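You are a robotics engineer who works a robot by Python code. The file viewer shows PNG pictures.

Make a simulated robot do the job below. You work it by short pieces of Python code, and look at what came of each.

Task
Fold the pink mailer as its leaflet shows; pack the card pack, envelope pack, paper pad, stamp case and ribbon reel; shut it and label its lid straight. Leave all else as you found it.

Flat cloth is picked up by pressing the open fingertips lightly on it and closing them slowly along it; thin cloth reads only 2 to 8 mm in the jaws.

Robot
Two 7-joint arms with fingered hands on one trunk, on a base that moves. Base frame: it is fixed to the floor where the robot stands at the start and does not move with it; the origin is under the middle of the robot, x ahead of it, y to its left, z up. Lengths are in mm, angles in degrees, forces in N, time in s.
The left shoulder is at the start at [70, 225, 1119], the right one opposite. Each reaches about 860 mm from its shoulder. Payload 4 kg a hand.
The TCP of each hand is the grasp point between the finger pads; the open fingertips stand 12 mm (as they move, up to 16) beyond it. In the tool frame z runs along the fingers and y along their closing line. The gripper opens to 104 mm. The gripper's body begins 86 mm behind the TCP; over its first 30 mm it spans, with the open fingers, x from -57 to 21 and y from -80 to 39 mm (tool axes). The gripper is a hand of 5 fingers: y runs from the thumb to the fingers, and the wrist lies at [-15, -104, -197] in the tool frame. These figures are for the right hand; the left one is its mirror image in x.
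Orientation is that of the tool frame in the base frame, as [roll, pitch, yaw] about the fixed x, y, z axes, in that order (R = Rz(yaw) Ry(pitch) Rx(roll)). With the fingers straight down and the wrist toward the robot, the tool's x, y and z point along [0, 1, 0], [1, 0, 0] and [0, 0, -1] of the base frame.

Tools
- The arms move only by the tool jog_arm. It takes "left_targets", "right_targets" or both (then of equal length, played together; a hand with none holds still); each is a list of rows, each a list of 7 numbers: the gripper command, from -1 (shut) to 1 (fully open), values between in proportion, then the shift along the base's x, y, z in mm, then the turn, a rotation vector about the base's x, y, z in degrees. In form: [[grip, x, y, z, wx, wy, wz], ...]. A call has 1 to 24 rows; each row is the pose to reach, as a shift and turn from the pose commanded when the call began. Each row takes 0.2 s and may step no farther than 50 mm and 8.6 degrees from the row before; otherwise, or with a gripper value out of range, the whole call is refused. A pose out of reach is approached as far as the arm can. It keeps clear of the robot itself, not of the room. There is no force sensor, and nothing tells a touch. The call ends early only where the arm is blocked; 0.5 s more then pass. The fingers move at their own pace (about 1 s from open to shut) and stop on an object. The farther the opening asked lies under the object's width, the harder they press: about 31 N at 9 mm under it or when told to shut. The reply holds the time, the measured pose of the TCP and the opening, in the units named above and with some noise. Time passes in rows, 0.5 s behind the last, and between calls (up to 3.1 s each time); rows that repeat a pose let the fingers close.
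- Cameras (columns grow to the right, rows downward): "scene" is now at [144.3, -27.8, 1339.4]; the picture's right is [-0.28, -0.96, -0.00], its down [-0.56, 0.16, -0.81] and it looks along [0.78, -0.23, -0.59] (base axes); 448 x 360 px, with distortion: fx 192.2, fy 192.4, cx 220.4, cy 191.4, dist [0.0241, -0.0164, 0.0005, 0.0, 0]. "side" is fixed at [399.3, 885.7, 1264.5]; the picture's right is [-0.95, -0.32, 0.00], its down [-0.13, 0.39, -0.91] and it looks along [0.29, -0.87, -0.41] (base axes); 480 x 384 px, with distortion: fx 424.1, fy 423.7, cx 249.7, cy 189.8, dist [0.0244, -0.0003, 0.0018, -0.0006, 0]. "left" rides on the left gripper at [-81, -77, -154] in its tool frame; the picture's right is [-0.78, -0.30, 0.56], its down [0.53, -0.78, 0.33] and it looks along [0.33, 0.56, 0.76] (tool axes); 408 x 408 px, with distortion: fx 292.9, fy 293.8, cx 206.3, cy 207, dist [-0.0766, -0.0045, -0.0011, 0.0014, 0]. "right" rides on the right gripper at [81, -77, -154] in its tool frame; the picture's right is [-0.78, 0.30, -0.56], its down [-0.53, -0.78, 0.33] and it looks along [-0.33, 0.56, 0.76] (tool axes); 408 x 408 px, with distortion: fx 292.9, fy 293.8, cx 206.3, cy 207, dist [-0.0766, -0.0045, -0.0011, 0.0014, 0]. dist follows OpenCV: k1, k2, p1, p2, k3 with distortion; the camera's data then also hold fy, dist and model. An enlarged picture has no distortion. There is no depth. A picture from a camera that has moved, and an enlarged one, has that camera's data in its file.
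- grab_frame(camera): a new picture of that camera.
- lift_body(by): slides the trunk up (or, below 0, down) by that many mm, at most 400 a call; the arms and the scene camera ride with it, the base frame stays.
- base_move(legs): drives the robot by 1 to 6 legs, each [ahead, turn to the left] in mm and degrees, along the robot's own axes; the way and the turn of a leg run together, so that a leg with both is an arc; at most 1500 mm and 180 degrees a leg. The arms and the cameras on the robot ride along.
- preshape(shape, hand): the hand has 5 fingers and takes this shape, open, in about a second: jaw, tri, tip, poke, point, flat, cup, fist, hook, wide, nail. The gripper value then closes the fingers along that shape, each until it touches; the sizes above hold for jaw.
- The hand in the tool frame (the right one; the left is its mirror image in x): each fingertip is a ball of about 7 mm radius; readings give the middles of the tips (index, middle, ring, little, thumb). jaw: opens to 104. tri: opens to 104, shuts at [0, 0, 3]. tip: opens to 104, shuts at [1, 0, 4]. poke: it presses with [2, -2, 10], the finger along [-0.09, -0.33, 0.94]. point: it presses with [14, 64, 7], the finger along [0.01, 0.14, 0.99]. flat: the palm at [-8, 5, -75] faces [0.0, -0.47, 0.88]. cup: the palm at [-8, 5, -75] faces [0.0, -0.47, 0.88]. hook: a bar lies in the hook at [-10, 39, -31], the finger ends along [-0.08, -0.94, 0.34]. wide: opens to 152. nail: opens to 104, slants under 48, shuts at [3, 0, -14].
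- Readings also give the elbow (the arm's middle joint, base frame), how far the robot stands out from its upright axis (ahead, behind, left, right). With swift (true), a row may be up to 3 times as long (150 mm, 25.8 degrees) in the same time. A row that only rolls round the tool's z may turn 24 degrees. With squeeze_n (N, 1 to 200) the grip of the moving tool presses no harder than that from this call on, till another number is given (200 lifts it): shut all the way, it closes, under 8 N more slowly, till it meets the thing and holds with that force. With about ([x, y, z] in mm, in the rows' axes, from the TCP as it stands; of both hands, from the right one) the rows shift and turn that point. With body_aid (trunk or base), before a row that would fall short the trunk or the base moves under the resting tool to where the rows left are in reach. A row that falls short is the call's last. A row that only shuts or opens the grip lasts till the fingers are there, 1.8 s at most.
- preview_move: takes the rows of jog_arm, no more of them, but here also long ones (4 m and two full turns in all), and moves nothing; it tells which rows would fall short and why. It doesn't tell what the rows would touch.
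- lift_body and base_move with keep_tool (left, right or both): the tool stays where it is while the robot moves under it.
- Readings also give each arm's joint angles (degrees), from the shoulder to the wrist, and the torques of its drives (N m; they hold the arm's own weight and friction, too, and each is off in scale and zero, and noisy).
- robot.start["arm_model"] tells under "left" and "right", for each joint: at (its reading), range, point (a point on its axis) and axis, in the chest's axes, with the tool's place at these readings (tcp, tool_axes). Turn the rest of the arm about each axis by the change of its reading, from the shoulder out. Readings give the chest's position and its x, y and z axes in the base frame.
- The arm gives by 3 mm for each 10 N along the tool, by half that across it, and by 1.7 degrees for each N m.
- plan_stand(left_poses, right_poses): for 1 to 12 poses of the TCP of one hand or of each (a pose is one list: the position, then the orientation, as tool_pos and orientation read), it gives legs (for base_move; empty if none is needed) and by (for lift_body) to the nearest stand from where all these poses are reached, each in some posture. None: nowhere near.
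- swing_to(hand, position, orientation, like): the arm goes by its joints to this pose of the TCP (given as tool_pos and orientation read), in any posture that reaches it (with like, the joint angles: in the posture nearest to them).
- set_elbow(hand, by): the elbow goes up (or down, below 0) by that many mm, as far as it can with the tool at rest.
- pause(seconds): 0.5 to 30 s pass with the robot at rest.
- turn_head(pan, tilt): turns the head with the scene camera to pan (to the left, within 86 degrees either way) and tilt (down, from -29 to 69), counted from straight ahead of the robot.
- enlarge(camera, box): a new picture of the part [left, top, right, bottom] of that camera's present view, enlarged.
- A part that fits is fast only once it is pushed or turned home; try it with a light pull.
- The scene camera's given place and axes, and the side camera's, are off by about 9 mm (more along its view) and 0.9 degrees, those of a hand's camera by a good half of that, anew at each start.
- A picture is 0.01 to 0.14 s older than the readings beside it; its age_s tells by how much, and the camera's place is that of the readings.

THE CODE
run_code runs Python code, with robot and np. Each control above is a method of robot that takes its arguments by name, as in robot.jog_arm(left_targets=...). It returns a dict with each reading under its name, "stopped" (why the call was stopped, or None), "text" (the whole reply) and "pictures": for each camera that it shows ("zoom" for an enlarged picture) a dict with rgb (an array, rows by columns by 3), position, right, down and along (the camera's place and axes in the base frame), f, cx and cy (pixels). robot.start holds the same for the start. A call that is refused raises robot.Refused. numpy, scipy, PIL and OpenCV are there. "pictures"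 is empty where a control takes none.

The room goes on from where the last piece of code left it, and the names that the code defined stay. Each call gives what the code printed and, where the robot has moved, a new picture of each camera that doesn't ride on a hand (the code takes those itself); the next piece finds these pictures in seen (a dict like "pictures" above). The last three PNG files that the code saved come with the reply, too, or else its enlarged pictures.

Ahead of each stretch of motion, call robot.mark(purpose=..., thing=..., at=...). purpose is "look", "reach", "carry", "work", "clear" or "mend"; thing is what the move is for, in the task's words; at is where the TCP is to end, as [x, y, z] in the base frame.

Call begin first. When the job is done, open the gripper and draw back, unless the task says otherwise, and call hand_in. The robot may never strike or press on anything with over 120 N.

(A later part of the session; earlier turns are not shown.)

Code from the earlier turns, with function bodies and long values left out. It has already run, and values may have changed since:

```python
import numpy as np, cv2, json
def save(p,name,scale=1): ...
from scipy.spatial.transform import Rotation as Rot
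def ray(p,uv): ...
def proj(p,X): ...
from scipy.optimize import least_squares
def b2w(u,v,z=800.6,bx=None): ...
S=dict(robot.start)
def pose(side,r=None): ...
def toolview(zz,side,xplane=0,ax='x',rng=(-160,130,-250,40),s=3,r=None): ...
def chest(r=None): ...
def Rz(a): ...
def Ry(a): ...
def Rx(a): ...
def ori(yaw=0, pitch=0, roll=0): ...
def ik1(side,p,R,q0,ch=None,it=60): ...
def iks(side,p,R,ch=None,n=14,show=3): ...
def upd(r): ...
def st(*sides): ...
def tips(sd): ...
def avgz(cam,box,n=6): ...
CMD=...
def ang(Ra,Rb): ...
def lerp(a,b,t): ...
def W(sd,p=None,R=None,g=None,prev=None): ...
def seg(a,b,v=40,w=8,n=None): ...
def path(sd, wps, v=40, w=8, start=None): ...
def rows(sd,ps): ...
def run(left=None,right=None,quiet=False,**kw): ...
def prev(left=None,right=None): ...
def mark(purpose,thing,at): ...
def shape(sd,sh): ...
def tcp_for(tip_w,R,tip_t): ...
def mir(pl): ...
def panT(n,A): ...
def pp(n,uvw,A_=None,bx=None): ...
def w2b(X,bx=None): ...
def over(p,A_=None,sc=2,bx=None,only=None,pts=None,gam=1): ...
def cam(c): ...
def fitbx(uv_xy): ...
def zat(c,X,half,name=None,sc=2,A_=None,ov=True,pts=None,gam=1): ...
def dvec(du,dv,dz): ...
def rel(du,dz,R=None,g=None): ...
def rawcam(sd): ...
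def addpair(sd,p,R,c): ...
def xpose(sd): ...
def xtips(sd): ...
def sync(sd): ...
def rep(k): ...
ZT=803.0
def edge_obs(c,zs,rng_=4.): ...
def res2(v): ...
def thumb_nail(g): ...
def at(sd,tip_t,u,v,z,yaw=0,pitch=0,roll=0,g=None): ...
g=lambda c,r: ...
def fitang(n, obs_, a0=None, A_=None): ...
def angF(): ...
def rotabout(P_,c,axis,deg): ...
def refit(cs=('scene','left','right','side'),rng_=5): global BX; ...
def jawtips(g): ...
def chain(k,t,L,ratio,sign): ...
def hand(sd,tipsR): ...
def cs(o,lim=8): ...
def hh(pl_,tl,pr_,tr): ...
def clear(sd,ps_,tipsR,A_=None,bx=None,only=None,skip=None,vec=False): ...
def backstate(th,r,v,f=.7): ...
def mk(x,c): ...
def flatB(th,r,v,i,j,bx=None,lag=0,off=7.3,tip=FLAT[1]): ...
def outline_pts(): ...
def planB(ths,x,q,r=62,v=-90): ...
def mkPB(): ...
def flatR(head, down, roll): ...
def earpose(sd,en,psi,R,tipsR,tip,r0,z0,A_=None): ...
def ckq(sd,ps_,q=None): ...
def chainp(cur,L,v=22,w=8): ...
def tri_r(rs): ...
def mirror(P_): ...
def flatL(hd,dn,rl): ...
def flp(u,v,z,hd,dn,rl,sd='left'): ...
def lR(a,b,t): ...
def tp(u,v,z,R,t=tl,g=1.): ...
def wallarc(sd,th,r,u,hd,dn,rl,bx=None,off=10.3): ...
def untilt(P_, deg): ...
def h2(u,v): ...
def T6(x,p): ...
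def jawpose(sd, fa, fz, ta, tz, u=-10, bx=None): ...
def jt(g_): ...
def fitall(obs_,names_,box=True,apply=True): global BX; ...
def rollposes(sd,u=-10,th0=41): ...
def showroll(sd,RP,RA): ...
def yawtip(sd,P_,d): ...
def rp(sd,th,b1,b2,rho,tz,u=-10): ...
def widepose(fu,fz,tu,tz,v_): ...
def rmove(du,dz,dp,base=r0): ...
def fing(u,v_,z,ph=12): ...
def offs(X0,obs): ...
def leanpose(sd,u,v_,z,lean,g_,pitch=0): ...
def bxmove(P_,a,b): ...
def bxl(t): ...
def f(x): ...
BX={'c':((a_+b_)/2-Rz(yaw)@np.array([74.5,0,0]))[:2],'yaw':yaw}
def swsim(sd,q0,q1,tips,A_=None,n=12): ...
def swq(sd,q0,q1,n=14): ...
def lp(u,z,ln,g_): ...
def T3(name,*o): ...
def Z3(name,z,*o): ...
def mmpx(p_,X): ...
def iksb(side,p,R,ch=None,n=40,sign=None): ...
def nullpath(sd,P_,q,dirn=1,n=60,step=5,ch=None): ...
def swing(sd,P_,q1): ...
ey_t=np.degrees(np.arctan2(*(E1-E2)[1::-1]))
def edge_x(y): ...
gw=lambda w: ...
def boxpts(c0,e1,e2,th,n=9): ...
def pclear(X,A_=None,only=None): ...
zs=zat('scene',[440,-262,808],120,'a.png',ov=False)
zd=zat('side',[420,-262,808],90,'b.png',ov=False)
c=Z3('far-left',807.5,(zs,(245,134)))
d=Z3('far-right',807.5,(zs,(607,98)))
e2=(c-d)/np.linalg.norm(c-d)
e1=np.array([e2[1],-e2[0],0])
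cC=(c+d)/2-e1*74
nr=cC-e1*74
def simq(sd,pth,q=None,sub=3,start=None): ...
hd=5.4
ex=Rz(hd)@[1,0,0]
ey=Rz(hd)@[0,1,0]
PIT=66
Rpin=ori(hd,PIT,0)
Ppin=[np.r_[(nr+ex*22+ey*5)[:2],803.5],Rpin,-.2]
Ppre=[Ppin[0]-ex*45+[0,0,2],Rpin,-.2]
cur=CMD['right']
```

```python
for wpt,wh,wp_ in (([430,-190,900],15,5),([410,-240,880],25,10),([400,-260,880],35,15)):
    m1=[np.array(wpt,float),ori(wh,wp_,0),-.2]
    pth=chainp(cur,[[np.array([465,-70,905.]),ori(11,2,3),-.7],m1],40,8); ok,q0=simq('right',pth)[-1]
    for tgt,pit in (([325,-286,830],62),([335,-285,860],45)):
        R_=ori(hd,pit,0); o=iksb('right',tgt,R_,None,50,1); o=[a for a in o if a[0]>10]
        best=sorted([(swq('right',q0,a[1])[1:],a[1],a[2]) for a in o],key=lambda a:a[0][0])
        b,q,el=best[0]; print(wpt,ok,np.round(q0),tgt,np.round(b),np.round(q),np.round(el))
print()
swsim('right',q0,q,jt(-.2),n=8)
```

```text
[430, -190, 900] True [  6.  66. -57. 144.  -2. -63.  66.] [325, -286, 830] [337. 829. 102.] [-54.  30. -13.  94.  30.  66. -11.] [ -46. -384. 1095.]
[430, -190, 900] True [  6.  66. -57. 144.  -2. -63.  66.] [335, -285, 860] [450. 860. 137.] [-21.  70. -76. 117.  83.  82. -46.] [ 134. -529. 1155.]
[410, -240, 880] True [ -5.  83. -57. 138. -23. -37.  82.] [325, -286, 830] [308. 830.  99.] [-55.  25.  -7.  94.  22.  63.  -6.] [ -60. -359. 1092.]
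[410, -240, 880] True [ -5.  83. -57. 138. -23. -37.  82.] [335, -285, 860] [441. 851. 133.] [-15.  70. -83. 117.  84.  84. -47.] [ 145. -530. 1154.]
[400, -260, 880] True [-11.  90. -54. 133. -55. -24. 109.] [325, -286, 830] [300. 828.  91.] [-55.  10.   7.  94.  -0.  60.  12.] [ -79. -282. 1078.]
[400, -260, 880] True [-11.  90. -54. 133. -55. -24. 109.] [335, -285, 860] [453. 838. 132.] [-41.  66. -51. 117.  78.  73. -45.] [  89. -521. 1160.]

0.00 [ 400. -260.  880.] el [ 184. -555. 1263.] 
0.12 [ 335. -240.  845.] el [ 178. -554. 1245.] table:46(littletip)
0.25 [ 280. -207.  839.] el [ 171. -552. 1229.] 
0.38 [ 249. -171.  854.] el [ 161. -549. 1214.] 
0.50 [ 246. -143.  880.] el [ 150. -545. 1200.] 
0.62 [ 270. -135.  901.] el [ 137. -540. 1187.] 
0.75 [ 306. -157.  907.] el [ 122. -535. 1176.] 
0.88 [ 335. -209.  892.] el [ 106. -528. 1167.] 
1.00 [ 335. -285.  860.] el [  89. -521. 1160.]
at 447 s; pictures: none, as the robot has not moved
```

```python
for wpt in ([465,-150,905],[450,-230,880]):
  m0=[np.array(wpt,float),ori(12,0,2),-.6]
  p0_=chainp(cur,[[np.array([480,-110,905.]),ori(11,1,3),-.7],m0],40,8); ok,q0=simq('right',p0_)[-1]; print(wpt,ok,np.round(q0))
  o=nullpath('right',m0,q0,-1,24,6)
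  for q_,el in o[3::5]:
    for wh1,wh2 in ((10,8),(22,18),(32,28)):
        m1=[np.array([410,-255,868.]),ori(wh1,14,0),-.4]; m2=[np.array([352,-278,835.]),ori(wh2,42,0),-.2]
        pth=chainp(m0,[m1,m2,Ppre,Ppin],40,8)
        oo=simq('right',pth,q_,start=m0); i=np.argmin([abs(q[5]) for _,q in oo])
        print('  ',np.round(el),wh1,all(a for a,_ in oo),'min',np.round(oo[i][1]),'end',np.round(oo[-1][1]),'maxstep',np.round(max(np.abs(oo[k+1][1]-oo[k][1]).max() for k in range(len(oo)-1))))
```

```text
[465, -150, 905] True [ 14.  52. -54. 139.  11. -76.  58.]
   [ 200. -446. 1034.] 10 True min [-60.  42.  -5. 128. -77. -20. 103.] end [ -38.   34.  -27.   85. -141.  -70.  163.] maxstep 33.0
   [ 200. -446. 1034.] 22 True min [-60.  34.   6. 126. -55.   4.  77.] end [-38. -10.  27.  85. -32.  67.  32.] maxstep 22.0
   [ 200. -446. 1034.] 32 True min [-58.  60.   1. 128. -32.  -6.  68.] end [-40.  -4.  19.  85. -22.  64.  26.] maxstep 20.0
   [ 147. -381.  989.] 10 True min [-60.  24.   5. 128. -16.  -3.  35.] end [-42.   2.  13.  85. -13.  62.  20.] maxstep 16.0
   [ 147. -381.  989.] 22 True min [-61.  37.   5. 126.   1.   2.  23.] end [-43.  10.   4.  85.   1.  61.  10.] maxstep 14.0
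   [ 147. -381.  989.] 32 True min [-58.  55.   3. 128.  17.  -5.  16.] end [-43.  17.  -4.  85.  12.  62.   1.] maxstep 17.0
   [ 106. -288.  963.] 10 True min [-60.  22.   6. 128.  16.  -3.   1.] end [-43.  16.  -3.  85.  11.  62.   2.] maxstep 17.0
   [ 106. -288.  963.] 22 True min [-61.  38.   4. 126.  37.   3. -13.] end [-42.  25. -14.  85.  25.  65.  -8.] maxstep 18.0
   [ 106. -288.  963.] 32 True min [-57.  49.   6. 128.  57.  -9. -26.] end [-39.  32. -25.  85.  37.  69. -16.] maxstep 24.0
   [  89. -181.  964.] 10 True min [-60.  19.   8. 128.  50.  -5. -34.] end [-40.  29. -20.  85.  32.  67. -12.] maxstep 23.0
   [  89. -181.  964.] 22 True min [-58.  22.  12. 126.  94. -16. -77.] end [ -36.  -13.   32.   85.  143.  -69. -144.] maxstep 33.0
   [  89. -181.  964.] 32 True min [-52.  13.  22. 123.  93. -40. -81.] end [ -34.  -15.   36.   85.  138.  -71. -141.] maxstep 21.0
[450, -230, 880] True [  5.  70. -50. 137.  10. -55.  64.]
   [ 170. -519. 1128.] 10 True min [-58.  51. -12. 128. -77. -30. 109.] end [ -36.   36.  -31.   85. -137.  -72.  161.] maxstep 26.0
   [ 170. -519. 1128.] 22 True min [-60.  30.   8. 126. -74.   7.  95.] end [-36. -12.  31.  85. -37.  69.  36.] maxstep 31.0
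   [ 170. -519. 1128.] 32 True min [-58.  62.  -0. 128. -45.  -7.  82.] end [-39.  -7.  24.  85. -29.  66.  30.] maxstep 22.0
   [ 123. -482. 1078.] 10 True min [-60.  24.   5. 128. -26.  -4.  45.] end [-41.  -2.  18.  85. -20.  63.  24.] maxstep 17.0
   [ 123. -482. 1078.] 22 True min [-61.  36.   5. 126. -10.   2.  34.] end [-43.   5.   9.  85.  -8.  61.  15.] maxstep 14.0
   [ 123. -482. 1078.] 32 True min [-58.  56.   3. 128.   4.  -5.  30.] end [-43.  11.   2.  85.   2.  61.   8.] maxstep 13.0
   [  79. -412. 1025.] 10 True min [-60.  22.   6. 128.   4.  -3.  14.] end [-43.  11.   3.  85.   2.  61.   9.] maxstep 17.0
   [  79. -412. 1025.] 22 True min [-61.  37.   5. 126.  21.   2.   3.] end [-43.  19.  -6.  85.  15.  62.  -1.] maxstep 15.0
   [  79. -412. 1025.] 32 True min [-58.  53.   4. 128.  36.  -6.  -4.] end [-42.  25. -15.  85.  26.  65.  -8.] maxstep 16.0
   [  59. -316.  984.] 10 True min [-60.  21.   7. 128.  33.  -4. -16.] end [-42.  23. -12.  85.  22.  64.  -6.] maxstep 19.0
   [  59. -316.  984.] 22 True min [-61.  40.   3. 126.  58.   4. -33.] end [-39.  31. -23.  85.  35.  68. -15.] maxstep 24.0
   [  59. -316.  984.] 32 True min [-55.  37.  11. 128.  72. -21. -47.] end [ -37.  -11.   29.   85.  145.  -68. -146.] maxstep 41.0
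   [  68. -210.  968.] 10 True min [-58.  12.  11. 128.  72. -12. -59.] end [-38.  33. -27.  85.  39.  70. -17.] maxstep 38.0
   [  68. -210.  968.] 22 True min [-53.   4.  22. 126.  86. -36. -77.] end [ -34.  -16.   37.   85.  137.  -72. -141.] maxstep 22.0
   [  68. -210.  968.] 32 True min [-47.   4.  27. 123.  88. -51. -81.] end [ -32.  -18.   41.   85.  134.  -74. -138.] maxstep 17.0
at 447 s; pictures: none, as the robot has not moved
```

```python
def wt(g_): return jt(min(1,(g_+1)*76/52-1))
def obox(sd,P_,tips,c,R,h):
    C,r,nm=hand(sd,tips); X=((C@P_[1].T+P_[0])-c)@R; q=np.abs(X)-h
    d=np.linalg.norm(np.maximum(q,0),axis=1)+np.minimum(q.max(1),0)-r; i=d.argmin(); return '%.0f(%s)'%(d[i],nm[i])
TAB=(np.array([edge_x(-281),-281,780])+Rz(ey_t-90)@[300,0,0],Rz(ey_t-90),np.array([300,900,20]))
CARD=(cC-[0,0,4],Rz(hd),np.array([74,52.5,4]))
m0=[np.array([450,-230,880.]),ori(12,0,2),gw(30)]
p0_=chainp(CMD['right'],[[np.array([480,-110,905.]),ori(11,1,3),gw(15)],m0],45,8)
mark('mend','card pack',m0[0])
if prev(right=p0_):
    run(right=p0_,squeeze_n=200)
    upd(robot.set_elbow(hand='right',by=1020-S['right_elbow'][2])); print(S['right_joint angles'],S['right_elbow'])
PIT=72; Rpin=ori(hd,PIT,0)
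Ppin=[np.r_[(nr+ex*21+ey*5)[:2],803.5],Rpin,gw(44)]
Ppre=[Ppin[0]-ex*48+[0,0,0],Rpin,gw(44)]
m1=[np.array([400,-255,880.]),ori(16,18,0),gw(40)]; m2=[np.array([345,-280,840.]),ori(12,46,0),gw(44)]
pth=chainp(m0,[m1,m2,Ppre],40,8)+seg(Ppre,Ppin,16)
for P_,(ok,q) in zip(pth,simq('right',pth)): print(np.round(P_[0]),ok,np.round(q),obox('right',P_,wt(P_[2]),*TAB),obox('right',P_,wt(P_[2]),*CARD))
print(obox('right',Ppin,wt(gw(8)),*TAB),obox('right',Ppin,wt(gw(8)),*CARD))
prev(right=pth)
```

```text
every row is in reach
right t 449.3 pos [ 449.78 -230.67  880.69] err(box) [-0.32 -0.63  0.69] rot err [ 0.31  0.01 -0.1 ] gap 29.5 q [  4.  71. -49. 137.  10. -55.  64.]
[-25.6, 33.3, -4.7, 137.1, 20.2, -67.2, 16.6] [74.5, -408.9, 1022.6]
[ 433. -238.  880.] True [-36.  34.  -1. 139.  18. -54.  14.] 64(thumbtip) 56(thumbtip)
[ 417. -247.  880.] True [-46.  34.   3. 139.  18. -40.  12.] 62(thumbtip) 54(thumbtip)
[ 400. -255.  880.] True [-55.  34.   7. 137.  17. -25.   9.] 63(thumbtip) 50(thumbtip)
[ 386. -261.  870.] True [-60.  31.   7. 133.  15.  -9.   7.] 58(thumbtip) 37(thumbtip)
[ 372. -268.  860.] True [-63.  28.   6. 126.  14.   6.   6.] 57(thumbtip) 26(thumbtip)
[ 359. -274.  850.] True [-63.  27.   4. 119.  13.  21.   5.] 57(middletip) 23(thumbtip)
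[ 345. -280.  840.] True [-62.  25.   3. 111.  12.  35.   5.] 57(middletip) 28(thumbtip)
[ 343. -280.  831.] True [-58.  22.   1. 103.  11.  45.   4.] 54(middletip) 27(thumbtip)
[ 341. -279.  822.] True [-54.  20.  -1.  95.  10.  56.   4.] 52(middletip) 26(thumbtip)
[ 339. -279.  813.] True [-49.  17.  -2.  87.  10.  66.   3.] 51(middletip) 22(middletip)
[ 337. -279.  804.] True [-44.  15.  -3.  77.   9.  77.   4.] 51(middletip) 17(middletip)
[ 352. -277.  804.] True [-43.  15.  -3.  78.   9.  75.   4.] 38(middletip) 14(middletip)
[ 368. -276.  804.] True [-41.  15.  -3.  78.   9.  73.   3.] 27(middletip) 14(middletip)
[ 384. -274.  804.] True [-39.  14.  -4.  78.   9.  71.   3.] 15(thumbtip) 14(thumb)
9(middletip) -3(middletip)
every row is in reach
at 451 s; pictures: scene, side
```

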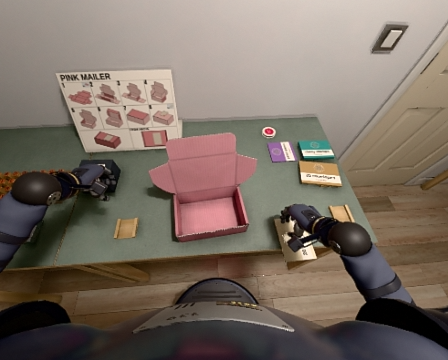

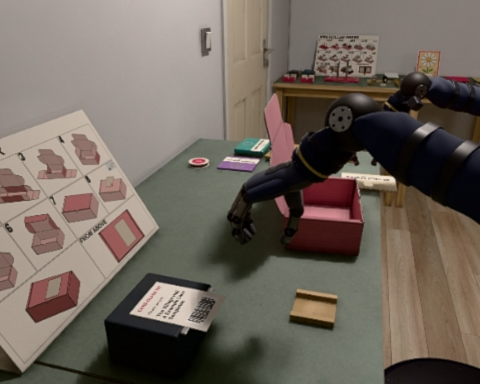

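```python
mark('reach','card pack',Ppre[0])
run(right=pth[:11])
zr=cam('right'); save(over(zr,only=[],gam=.7),'c.png')
zs=zat('scene',[400,-275,808],130,'a.png',ov=False)
zd=zat('side',[370,-275,808],90,'b.png',ov=False)
```

```text
right t 453.7 pos [ 336.51 -277.15  802.59] err(box) [ 0.25  1.73 -0.91] rot err [ 0.06 -0.04  0.04] gap 43.1 q [-44.  14.  -3.  77.   9.  77.   4.]
at 454 s; pictures: scene, side, c.png, a.png, b.png
```

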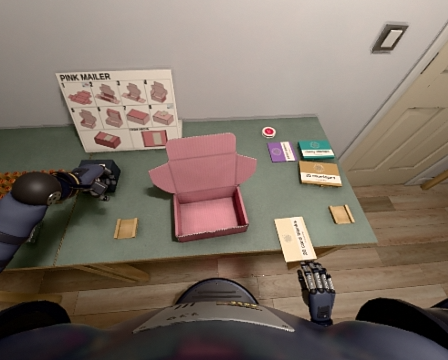

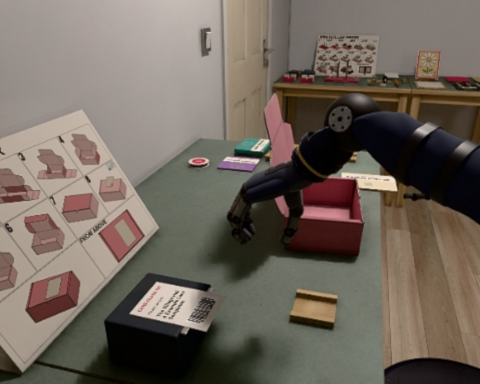

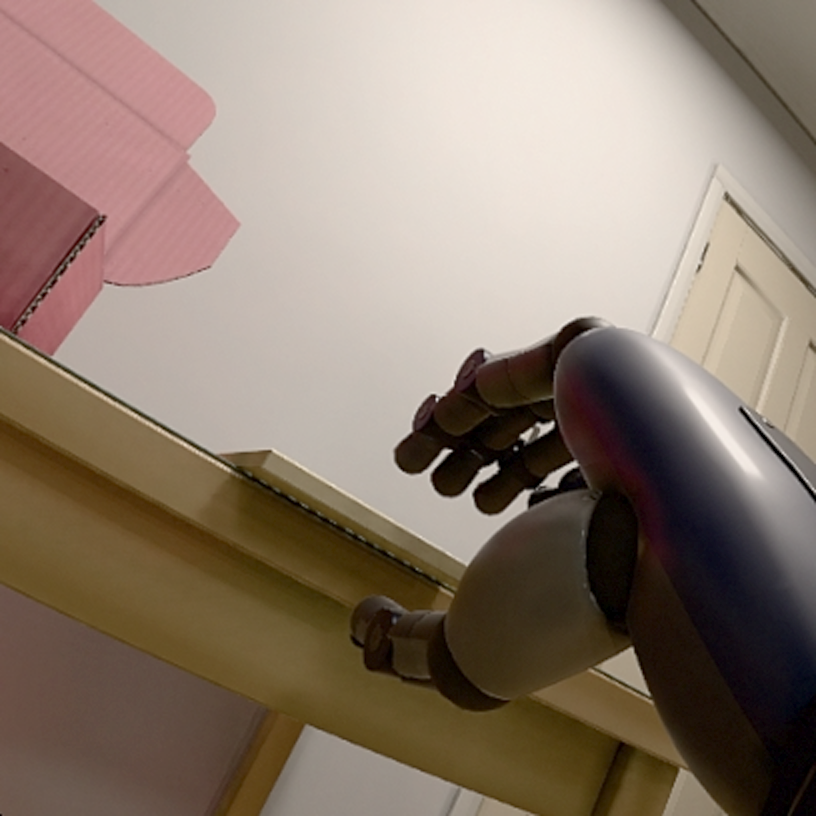

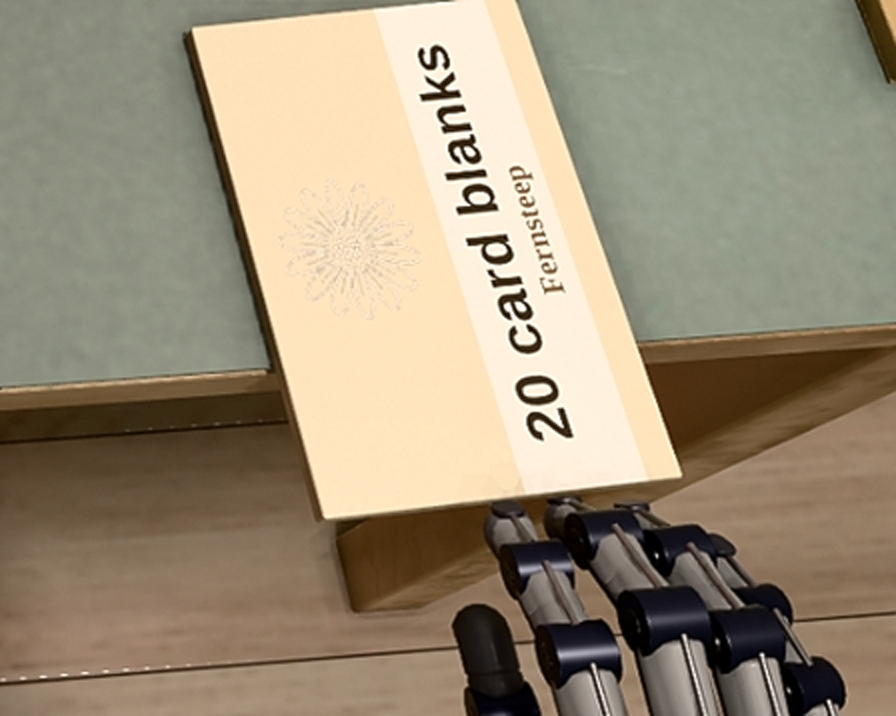

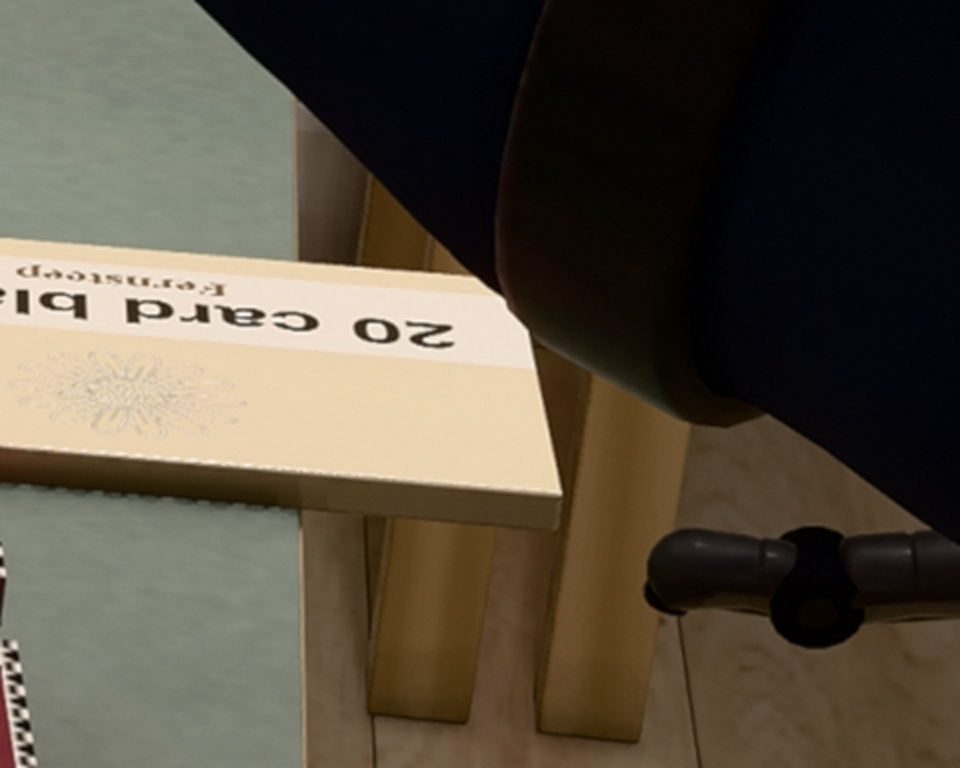

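```python
a=Z3('nl',807.5,(zs,(323,516))); b=Z3('nr',807.5,(zs,(682,474))); T3('nl',(zs,(323,516)),(zr,(271,449)),(zd,(561,493)))
nr=(a+b)/2; print(nr)
Ppin=[np.r_[(nr+ex*22+ey*5)[:2],804.3],Rpin,gw(44)]
mark('reach','card pack',Ppin[0])
run(right=seg(CMD['right'],[Ppin[0]-ex*8,Rpin,gw(40)],22)+[[Ppin[0],Rpin,gw(34)],[Ppin[0],Rpin,gw(30)],[Ppin[0],Rpin,-1]]+[[Ppin[0],Rpin,-1]]*3,squeeze_n=200)
print(S['right_fingertips'],S['right_finger_gap']); print(np.round(xtips('right'),1))
zr=cam('right'); save(over(zr,only=[],gam=.7),'c.png')
zs=zat('scene',[400,-275,808],130,'a.png',ov=False)
zd=zat('side',[400,-275,808],90,'b.png',ov=False)
```

```text
nl [array([ 357.9, -228.6])]
nr [array([ 368.1, -334. ])]
nl [ 357.3 -228.2  806.5] [1.0, 2.2, 1.9]
[ 362.99 -281.32  807.5 ]
right t 456.8 pos [ 382.99 -274.5   805.79] err(box) [-1.45 -0.01  1.49] rot err [-0.29 -0.66  0.16] gap 3.2 q [-39.  14.  -3.  78.   8.  71.   4.]
[[4.9, 9.6, 4.3], [-10.9, 9.3, 4.2], [-28.4, 8.3, 0.3], [-42.1, 4.9, -12.2], [-0.5, -9.1, 2.1]] 3.2
[[ 389.4 -268.9  813.6]
 [ 390.8 -284.6  813.5]
 [ 388.5 -302.5  813.8]
 [ 376.9 -317.3  814.4]
 [ 382.3 -275.1  796.5]]
at 457 s; pictures: scene, side, c.png, a.png, b.png
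```

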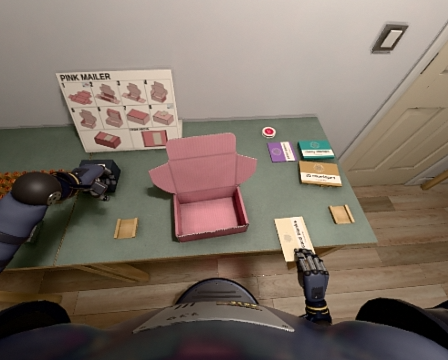

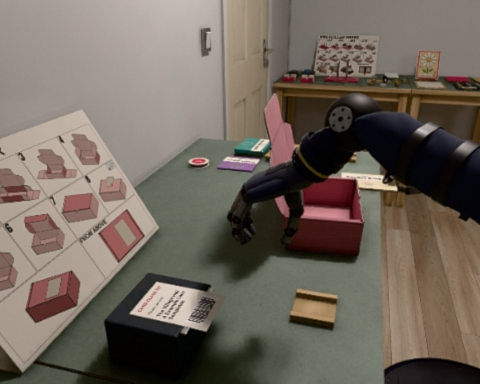

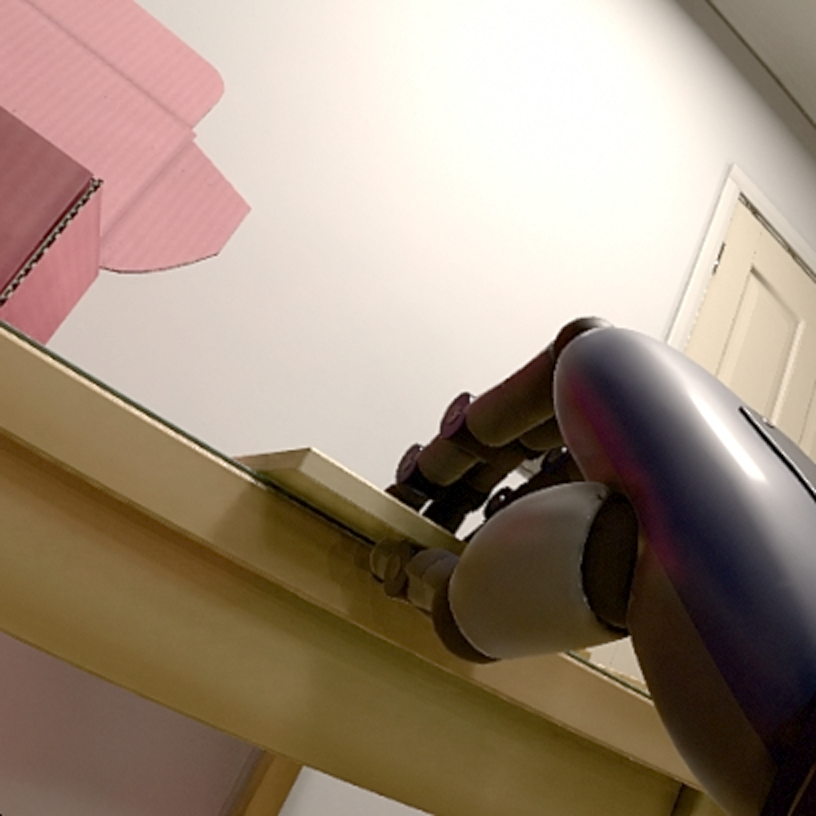

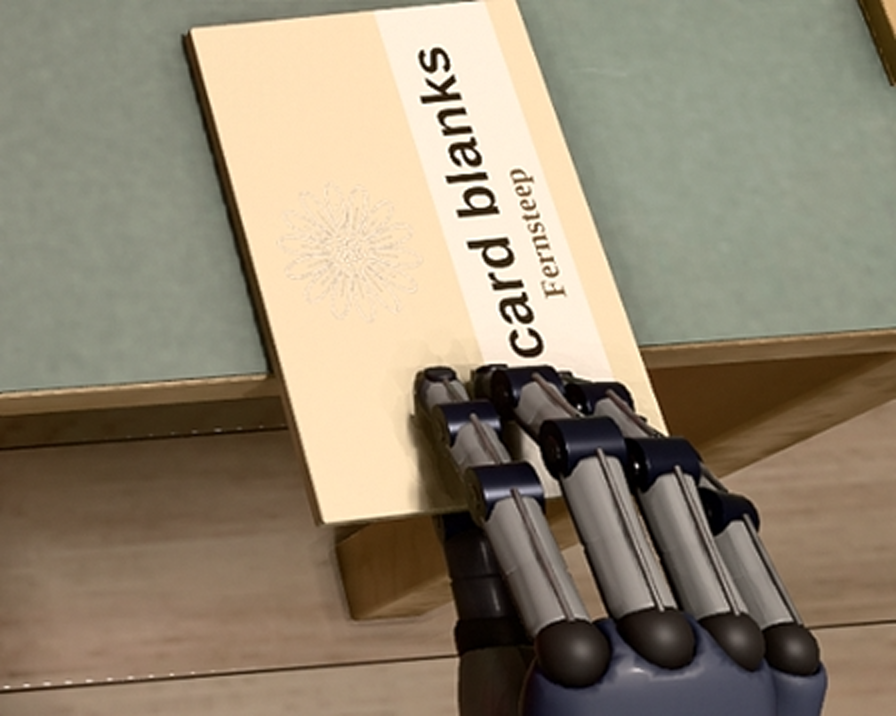

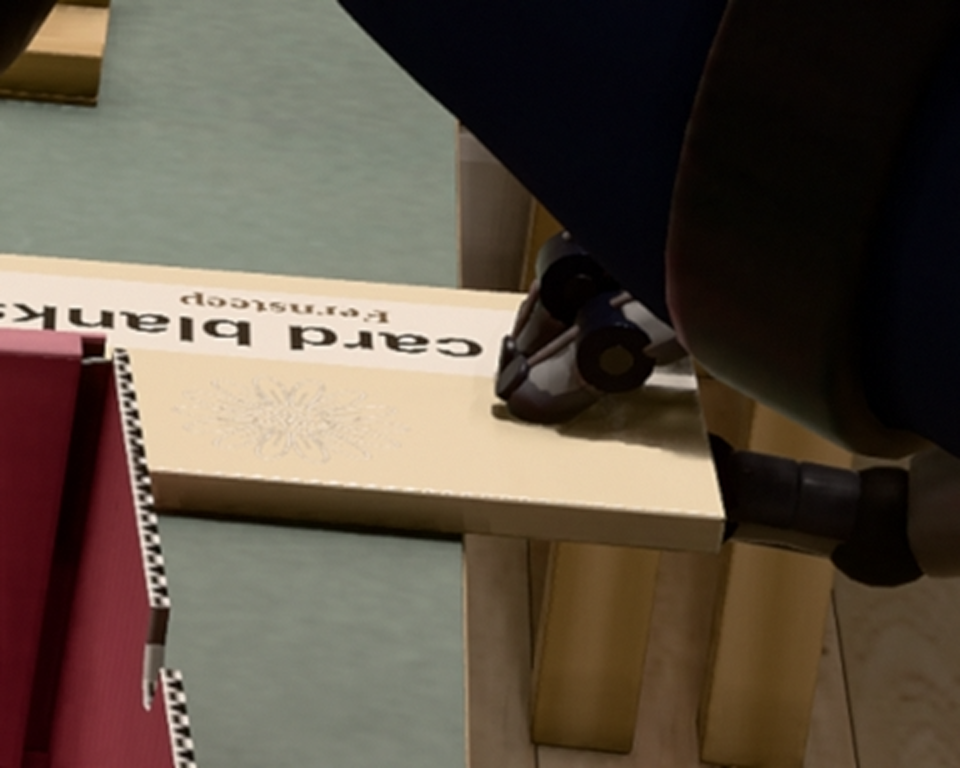

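```python
p0=CMD['right'][0].copy()
mark('carry','card pack',p0+[15,0,62])
run(right=path('right',[(p0+[0,0,6],None,-1),(p0+[2,0,20],None,-1),(p0+[8,0,40],None,-1),(p0+[15,0,62],None,-1)]))
print(S['right_fingertips'],S['right_finger_gap'])
zr=cam('right'); save(over(zr,only=[],gam=.7),'c.png')
zs=zat('scene',[450,-272,850],130,'a.png',ov=False)
zd=zat('side',[450,-275,850],100,'b.png',ov=False)
```

```text
right t 458.1 pos [ 396.66 -273.    866.19] err(box) [-2.53  1.68 -0.11] rot err [-0.15  0.32  0.09] gap 2.4 q [-47.  16.  -0.  96.  10.  60.   3.]
[[6.5, 11.0, 4.8], [-12.0, 8.2, 4.1], [-28.0, 4.4, 0.5], [-41.5, 3.5, -12.9], [2.4, -5.9, 1.1]] 2.4
at 458 s; pictures: scene, side, c.png, a.png, b.png
```

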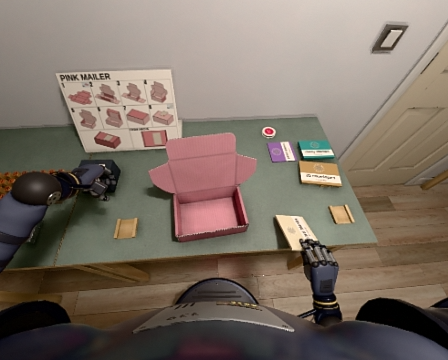

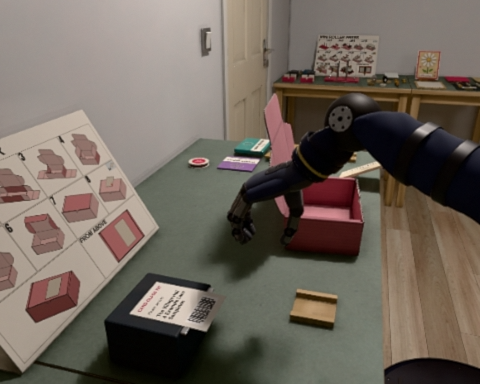

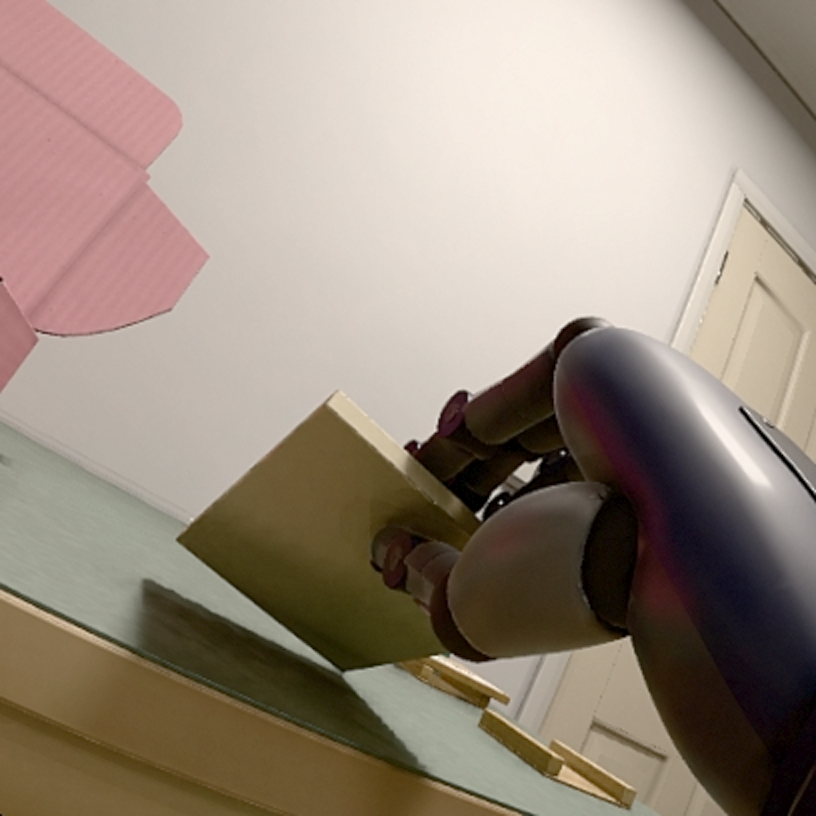

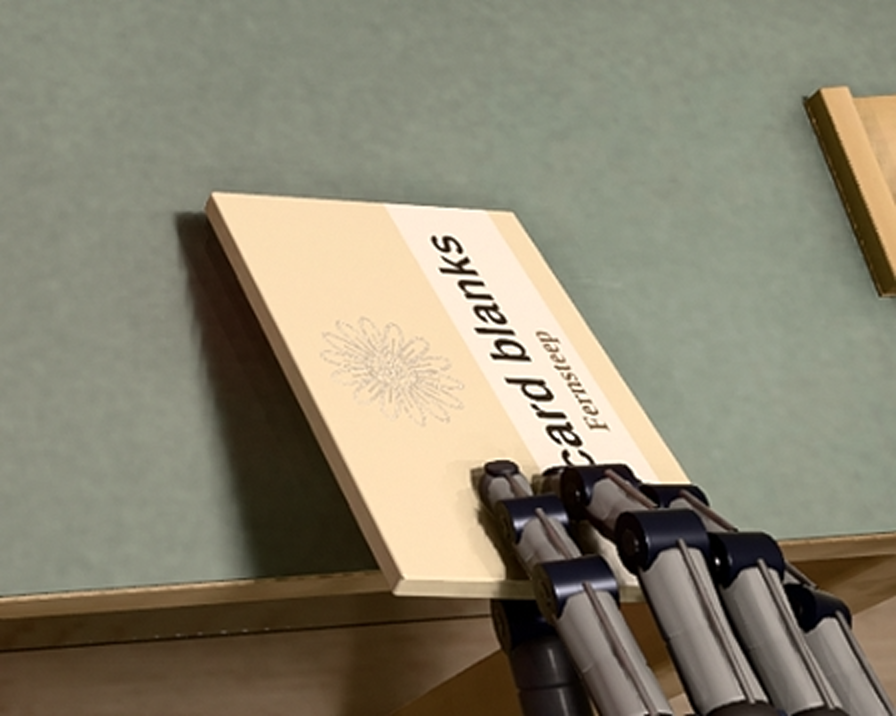

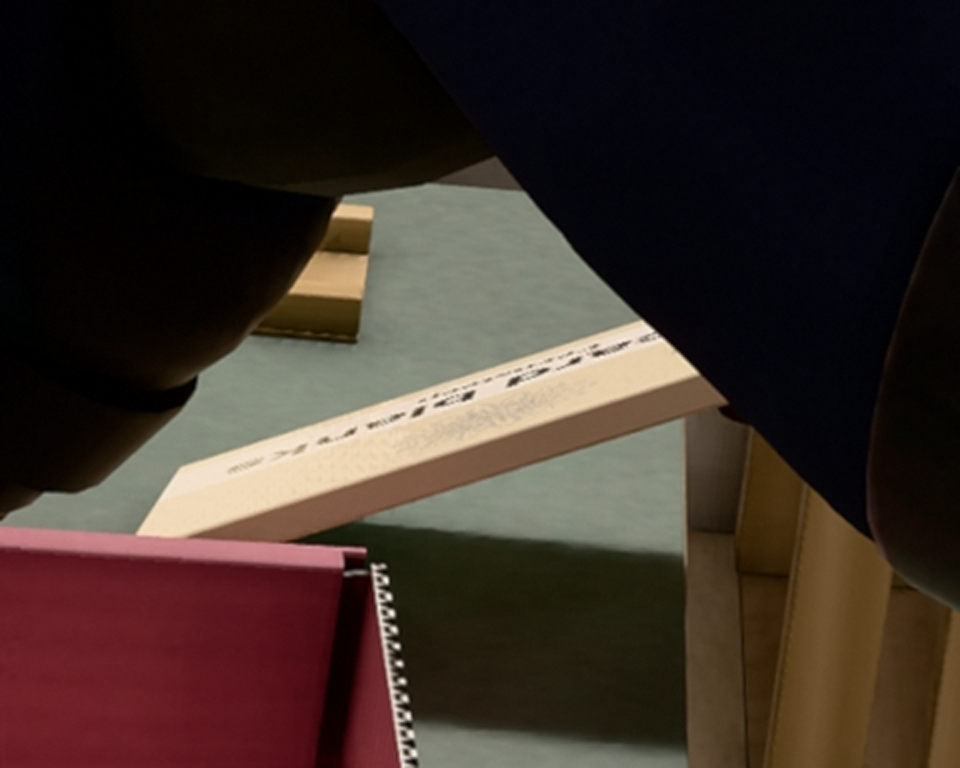

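```python
def fitrigid(obs,p0,R0):
    def f(x):
        R=Rot.from_rotvec(x[3:]).as_matrix()@R0; out=[]
        for p_,px,pt in obs:
            o,v_=ray(p_,h2(*px)); X=x[:3]+R@np.array(pt,float); out+=list(np.cross(X-o,v_))
        return np.array(out)
    s=least_squares(f,np.r_[p0,0,0,0],loss='soft_l1',f_scale=1.5); R=Rot.from_rotvec(s.x[3:]).as_matrix()@R0
    print('res',np.round(np.linalg.norm(f(s.x).reshape(-1,3),axis=1),1)); return s.x[:3],R
def intool(pc,Rc,sd='right'):
    pT,RT=xpose(sd); a,B_=(pc-pT)@RT,RT.T@Rc
    print('in tool: origin',np.round(a,1),'X',np.round(B_[:,0],2),'Y',np.round(B_[:,1],2),'Z',np.round(B_[:,2],2)); return a,B_
obs=[(zs,(213,193),(148,52.5,0)),(zs,(513,212),(148,-52.5,0)),(zs,(400,579),(0,52.5,0)),(zs,(392,595),(0,52.5,-8)),(zr,(338,391),(0,52.5,0)),(zr,(178,540),(148,52.5,-8)),(zr,(343,671),(148,-52.5,-8)),(zd,(181,465),(148,-52.5,0))]
pc,Rc=fitrigid(obs,[380,-280,875],Rz(5)@Ry(25)); print(np.round(pc,1),np.round(Rot.from_matrix(Rc).as_euler('xyz',degrees=True),1))
ia,iB=intool(pc,Rc)
print(np.round(pc+Rc@[148,-52.5,-8],1),np.round(pc+Rc@[148,52.5,-8],1))
```

```text
res [0.4 0.6 0.1 1.2 0.9 0.2 1.7 0.8]
[ 379.3 -279.7  877.7] [11.9 23.4  5.2]
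in tool: origin [ -5.1   5.3 -20.6] X [-0.   -0.09  1.  ] Y [0.98 0.21 0.02] Z [-0.21  0.97  0.09]
[ 511.8 -317.6  801.9] [ 510.9 -214.5  821.7]
at 458 s; pictures: none, as the robot has not moved
```

```python
def cardpts(L,Wd,th): return boxpts(np.array([0,-Wd/2,0.]),np.array([L,0,0.]),np.array([0,Wd,0.]),-th)
CP=cardpts(148,105,8)
def hand_for(pc,Rc,g_=-1):
    RT=Rc@iB.T; return [pc-RT@ia,RT,g_]
def item_far(u,v,z,hdg,al,L=148,th=8):
    # far bottom edge centre at (u,v,z), item heading hdg (box frame), dipping by al
    Rc=Rz(BX['yaw']+hdg)@Ry(al); return b2w(u,v,ZT+z)-Rc@[L,0,-th],Rc
def ipts(P_): return (CP@iB.T+ia)@P_[1].T+P_[0]
Hv=hand_for(*item_far(0,55,100,90,24))
print(np.round(Hv[0]),np.round(w2b(Hv[0])))
cur=CMD['right']
m1=[np.array([410,-262,925.]),lR(cur[1],Hv[1],.12),-1]; m2=[np.array([462,-175,962.]),lR(cur[1],Hv[1],.62),-1]
pth=chainp(cur,[m1,m2,Hv],30,7.5)
TG=np.array(S['right_fingertips'])
for P_,(ok,q) in zip(pth,simq('right',pth)): print(np.round(P_[0]),ok,np.round(q),cs(clear('right',P_,TG),30),'|',cs(pclear(ipts(P_)),40),np.round(ipts(P_)[:,2].min()))
prev(right=pth)
```

```text
[521. -38. 958.] [ -4. -60. 155.]
[ 403. -270.  886.] True [-48.  19.  -0.  99.  10.  58.   5.]  |  823.0
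[ 406. -266.  905.] True [-49.  22.  -0. 103.   9.  57.   7.]  |  844.0
[ 410. -262.  925.] True [-50.  26.   0. 107.   9.  55.   9.]  |  864.0
[ 417. -250.  930.] True [-48.  31.  -1. 106.   7.  56.  12.]  |  871.0
[ 425. -237.  936.] True [-45.  36.  -4. 106.   6.  56.  15.]  | oR:40(item) 878.0
[ 432. -225.  941.] True [-41.  40.  -6. 105.   4.  57.  19.]  | eFR:31(item) oR:26(item) sR:25(item) iR:30(item) 884.0
[ 440. -212.  946.] True [-36.  44. -10. 104.   1.  58.  23.]  | F:40(item) eFR:30(item) oR:25(item) sR:24(item) iR:26(item) 891.0
[ 447. -200.  951.] True [-30.  48. -14. 102.  -1.  60.  28.]  | eFR:32(item) oR:27(item) sR:26(item) iR:28(item) 897.0
[ 455. -187.  957.] True [-23.  50. -18. 101.  -4.  62.  33.]  | eFR:38(item) oR:29(item) sR:28(item) iR:30(item) 903.0
[ 462. -175.  962.] True [-15.  51. -23.  98.  -7.  64.  38.]  | eBR:38(item) oR:32(item) sR:31(item) iR:33(item) 908.0
[ 472. -152.  961.] True [ -7.  49. -29.  96. -12.  66.  43.]  | oR:38(item) sR:34(item) iR:35(item) 908.0
[ 482. -129.  961.] True [  1.  47. -34.  92. -16.  68.  48.]  | lid:39(item) 907.0
[ 492. -106.  960.] True [  9.  43. -38.  88. -20.  72.  52.]  | F:40(item) lid:35(item) 907.0
[501. -84. 959.] True [ 16.  39. -42.  83. -23.  75.  55.]  | F:37(item) B:38(item) lid:32(item) 906.0
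[511. -61. 959.] True [ 22.  34. -46.  77. -26.  80.  58.]  | F:36(item) B:35(item) lid:29(item) 904.0
[521. -38. 958.] True [ 29.  29. -49.  70. -29.  85.  60.]  | F:35(item) B:33(item) lid:27(item) 903.0
every row is in reach
at 458 s; pictures: scene, side
```

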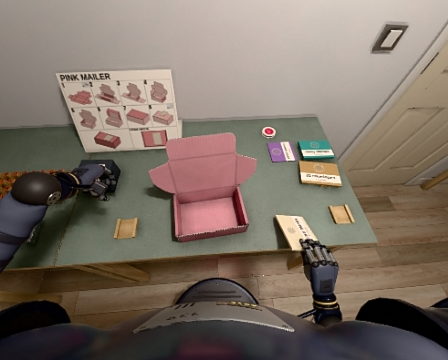

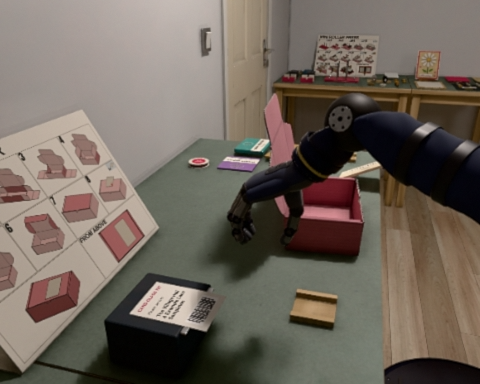

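```python
mark('carry','card pack',Hv[0])
run(right=pth[:4])
zr=cam('right'); 
def drawitem(p_,X,gam=.7):
    img=over(p_,only=[],gam=gam)
    for u in proj(p_,X): cv2.circle(img,(int((u[0]+.5)*2),int((u[1]+.5)*2)),2,(0,255,255),-1)
    return img
P_=list(xpose('right'))
save(drawitem(zr,ipts(P_)),'c.png'); print(S['right_fingertips'],S['right_finger_gap'])
```

```text
right t 460.0 pos [ 419.7  -249.53  929.66] err(box) [ 2.25 -0.31 -0.63] rot err [ 0.2   0.08 -0.14] gap 2.3 q [-48.  31.  -2. 106.   7.  56.  12.]
[[5.6, 11.1, 5.4], [-9.8, 8.6, 2.7], [-26.9, 4.4, 0.1], [-41.5, 3.5, -12.9], [2.4, -5.9, 1.1]] 2.3
at 460 s; pictures: scene, side, c.png
```

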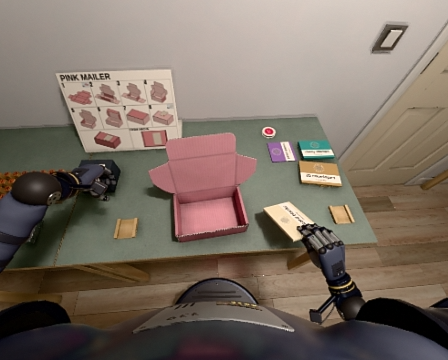

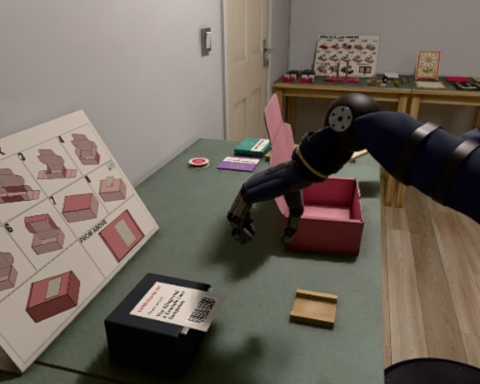

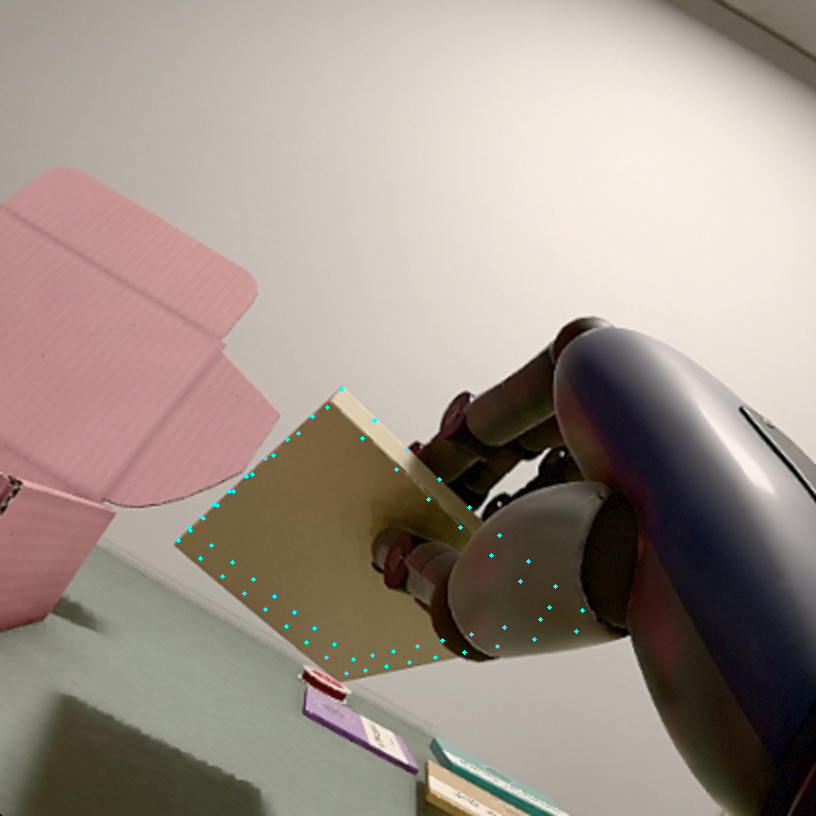

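```python
run(right=pth[4:])
P_=list(xpose('right')); print(S['right_fingertips'],S['right_finger_gap'])
def both(p_,X,gam=.7,only=('F','B','oL','oR','lid')):
    img=over(p_,only=list(only),gam=gam)
    for u in proj(p_,X): cv2.circle(img,(int((u[0]+.5)*2),int((u[1]+.5)*2)),2,(0,255,0),-1)
    return img
zr=cam('right'); save(both(zr,ipts(P_)),'c.png')
zs=zat('scene',b2w(0,0,870),170); save(both(zs,ipts(P_),1),'a.png')
zd=zat('side',b2w(0,0,890),150); save(both(zd,ipts(P_)),'b.png')
```

```text
right t 463.0 pos [521.2  -38.17 956.74] err(box) [-0.01 -0.3  -1.18] rot err [-0.08 -0.13  0.07] gap 2.0 q [ 29.  29. -50.  70. -28.  85.  60.]
[[7.2, 9.9, 5.0], [-9.8, 8.6, 2.7], [-26.9, 4.4, 0.1], [-41.5, 3.5, -12.9], [1.1, -6.9, 1.9]] 2.0
at 463 s; pictures: scene, side, c.png, a.png, b.png
```

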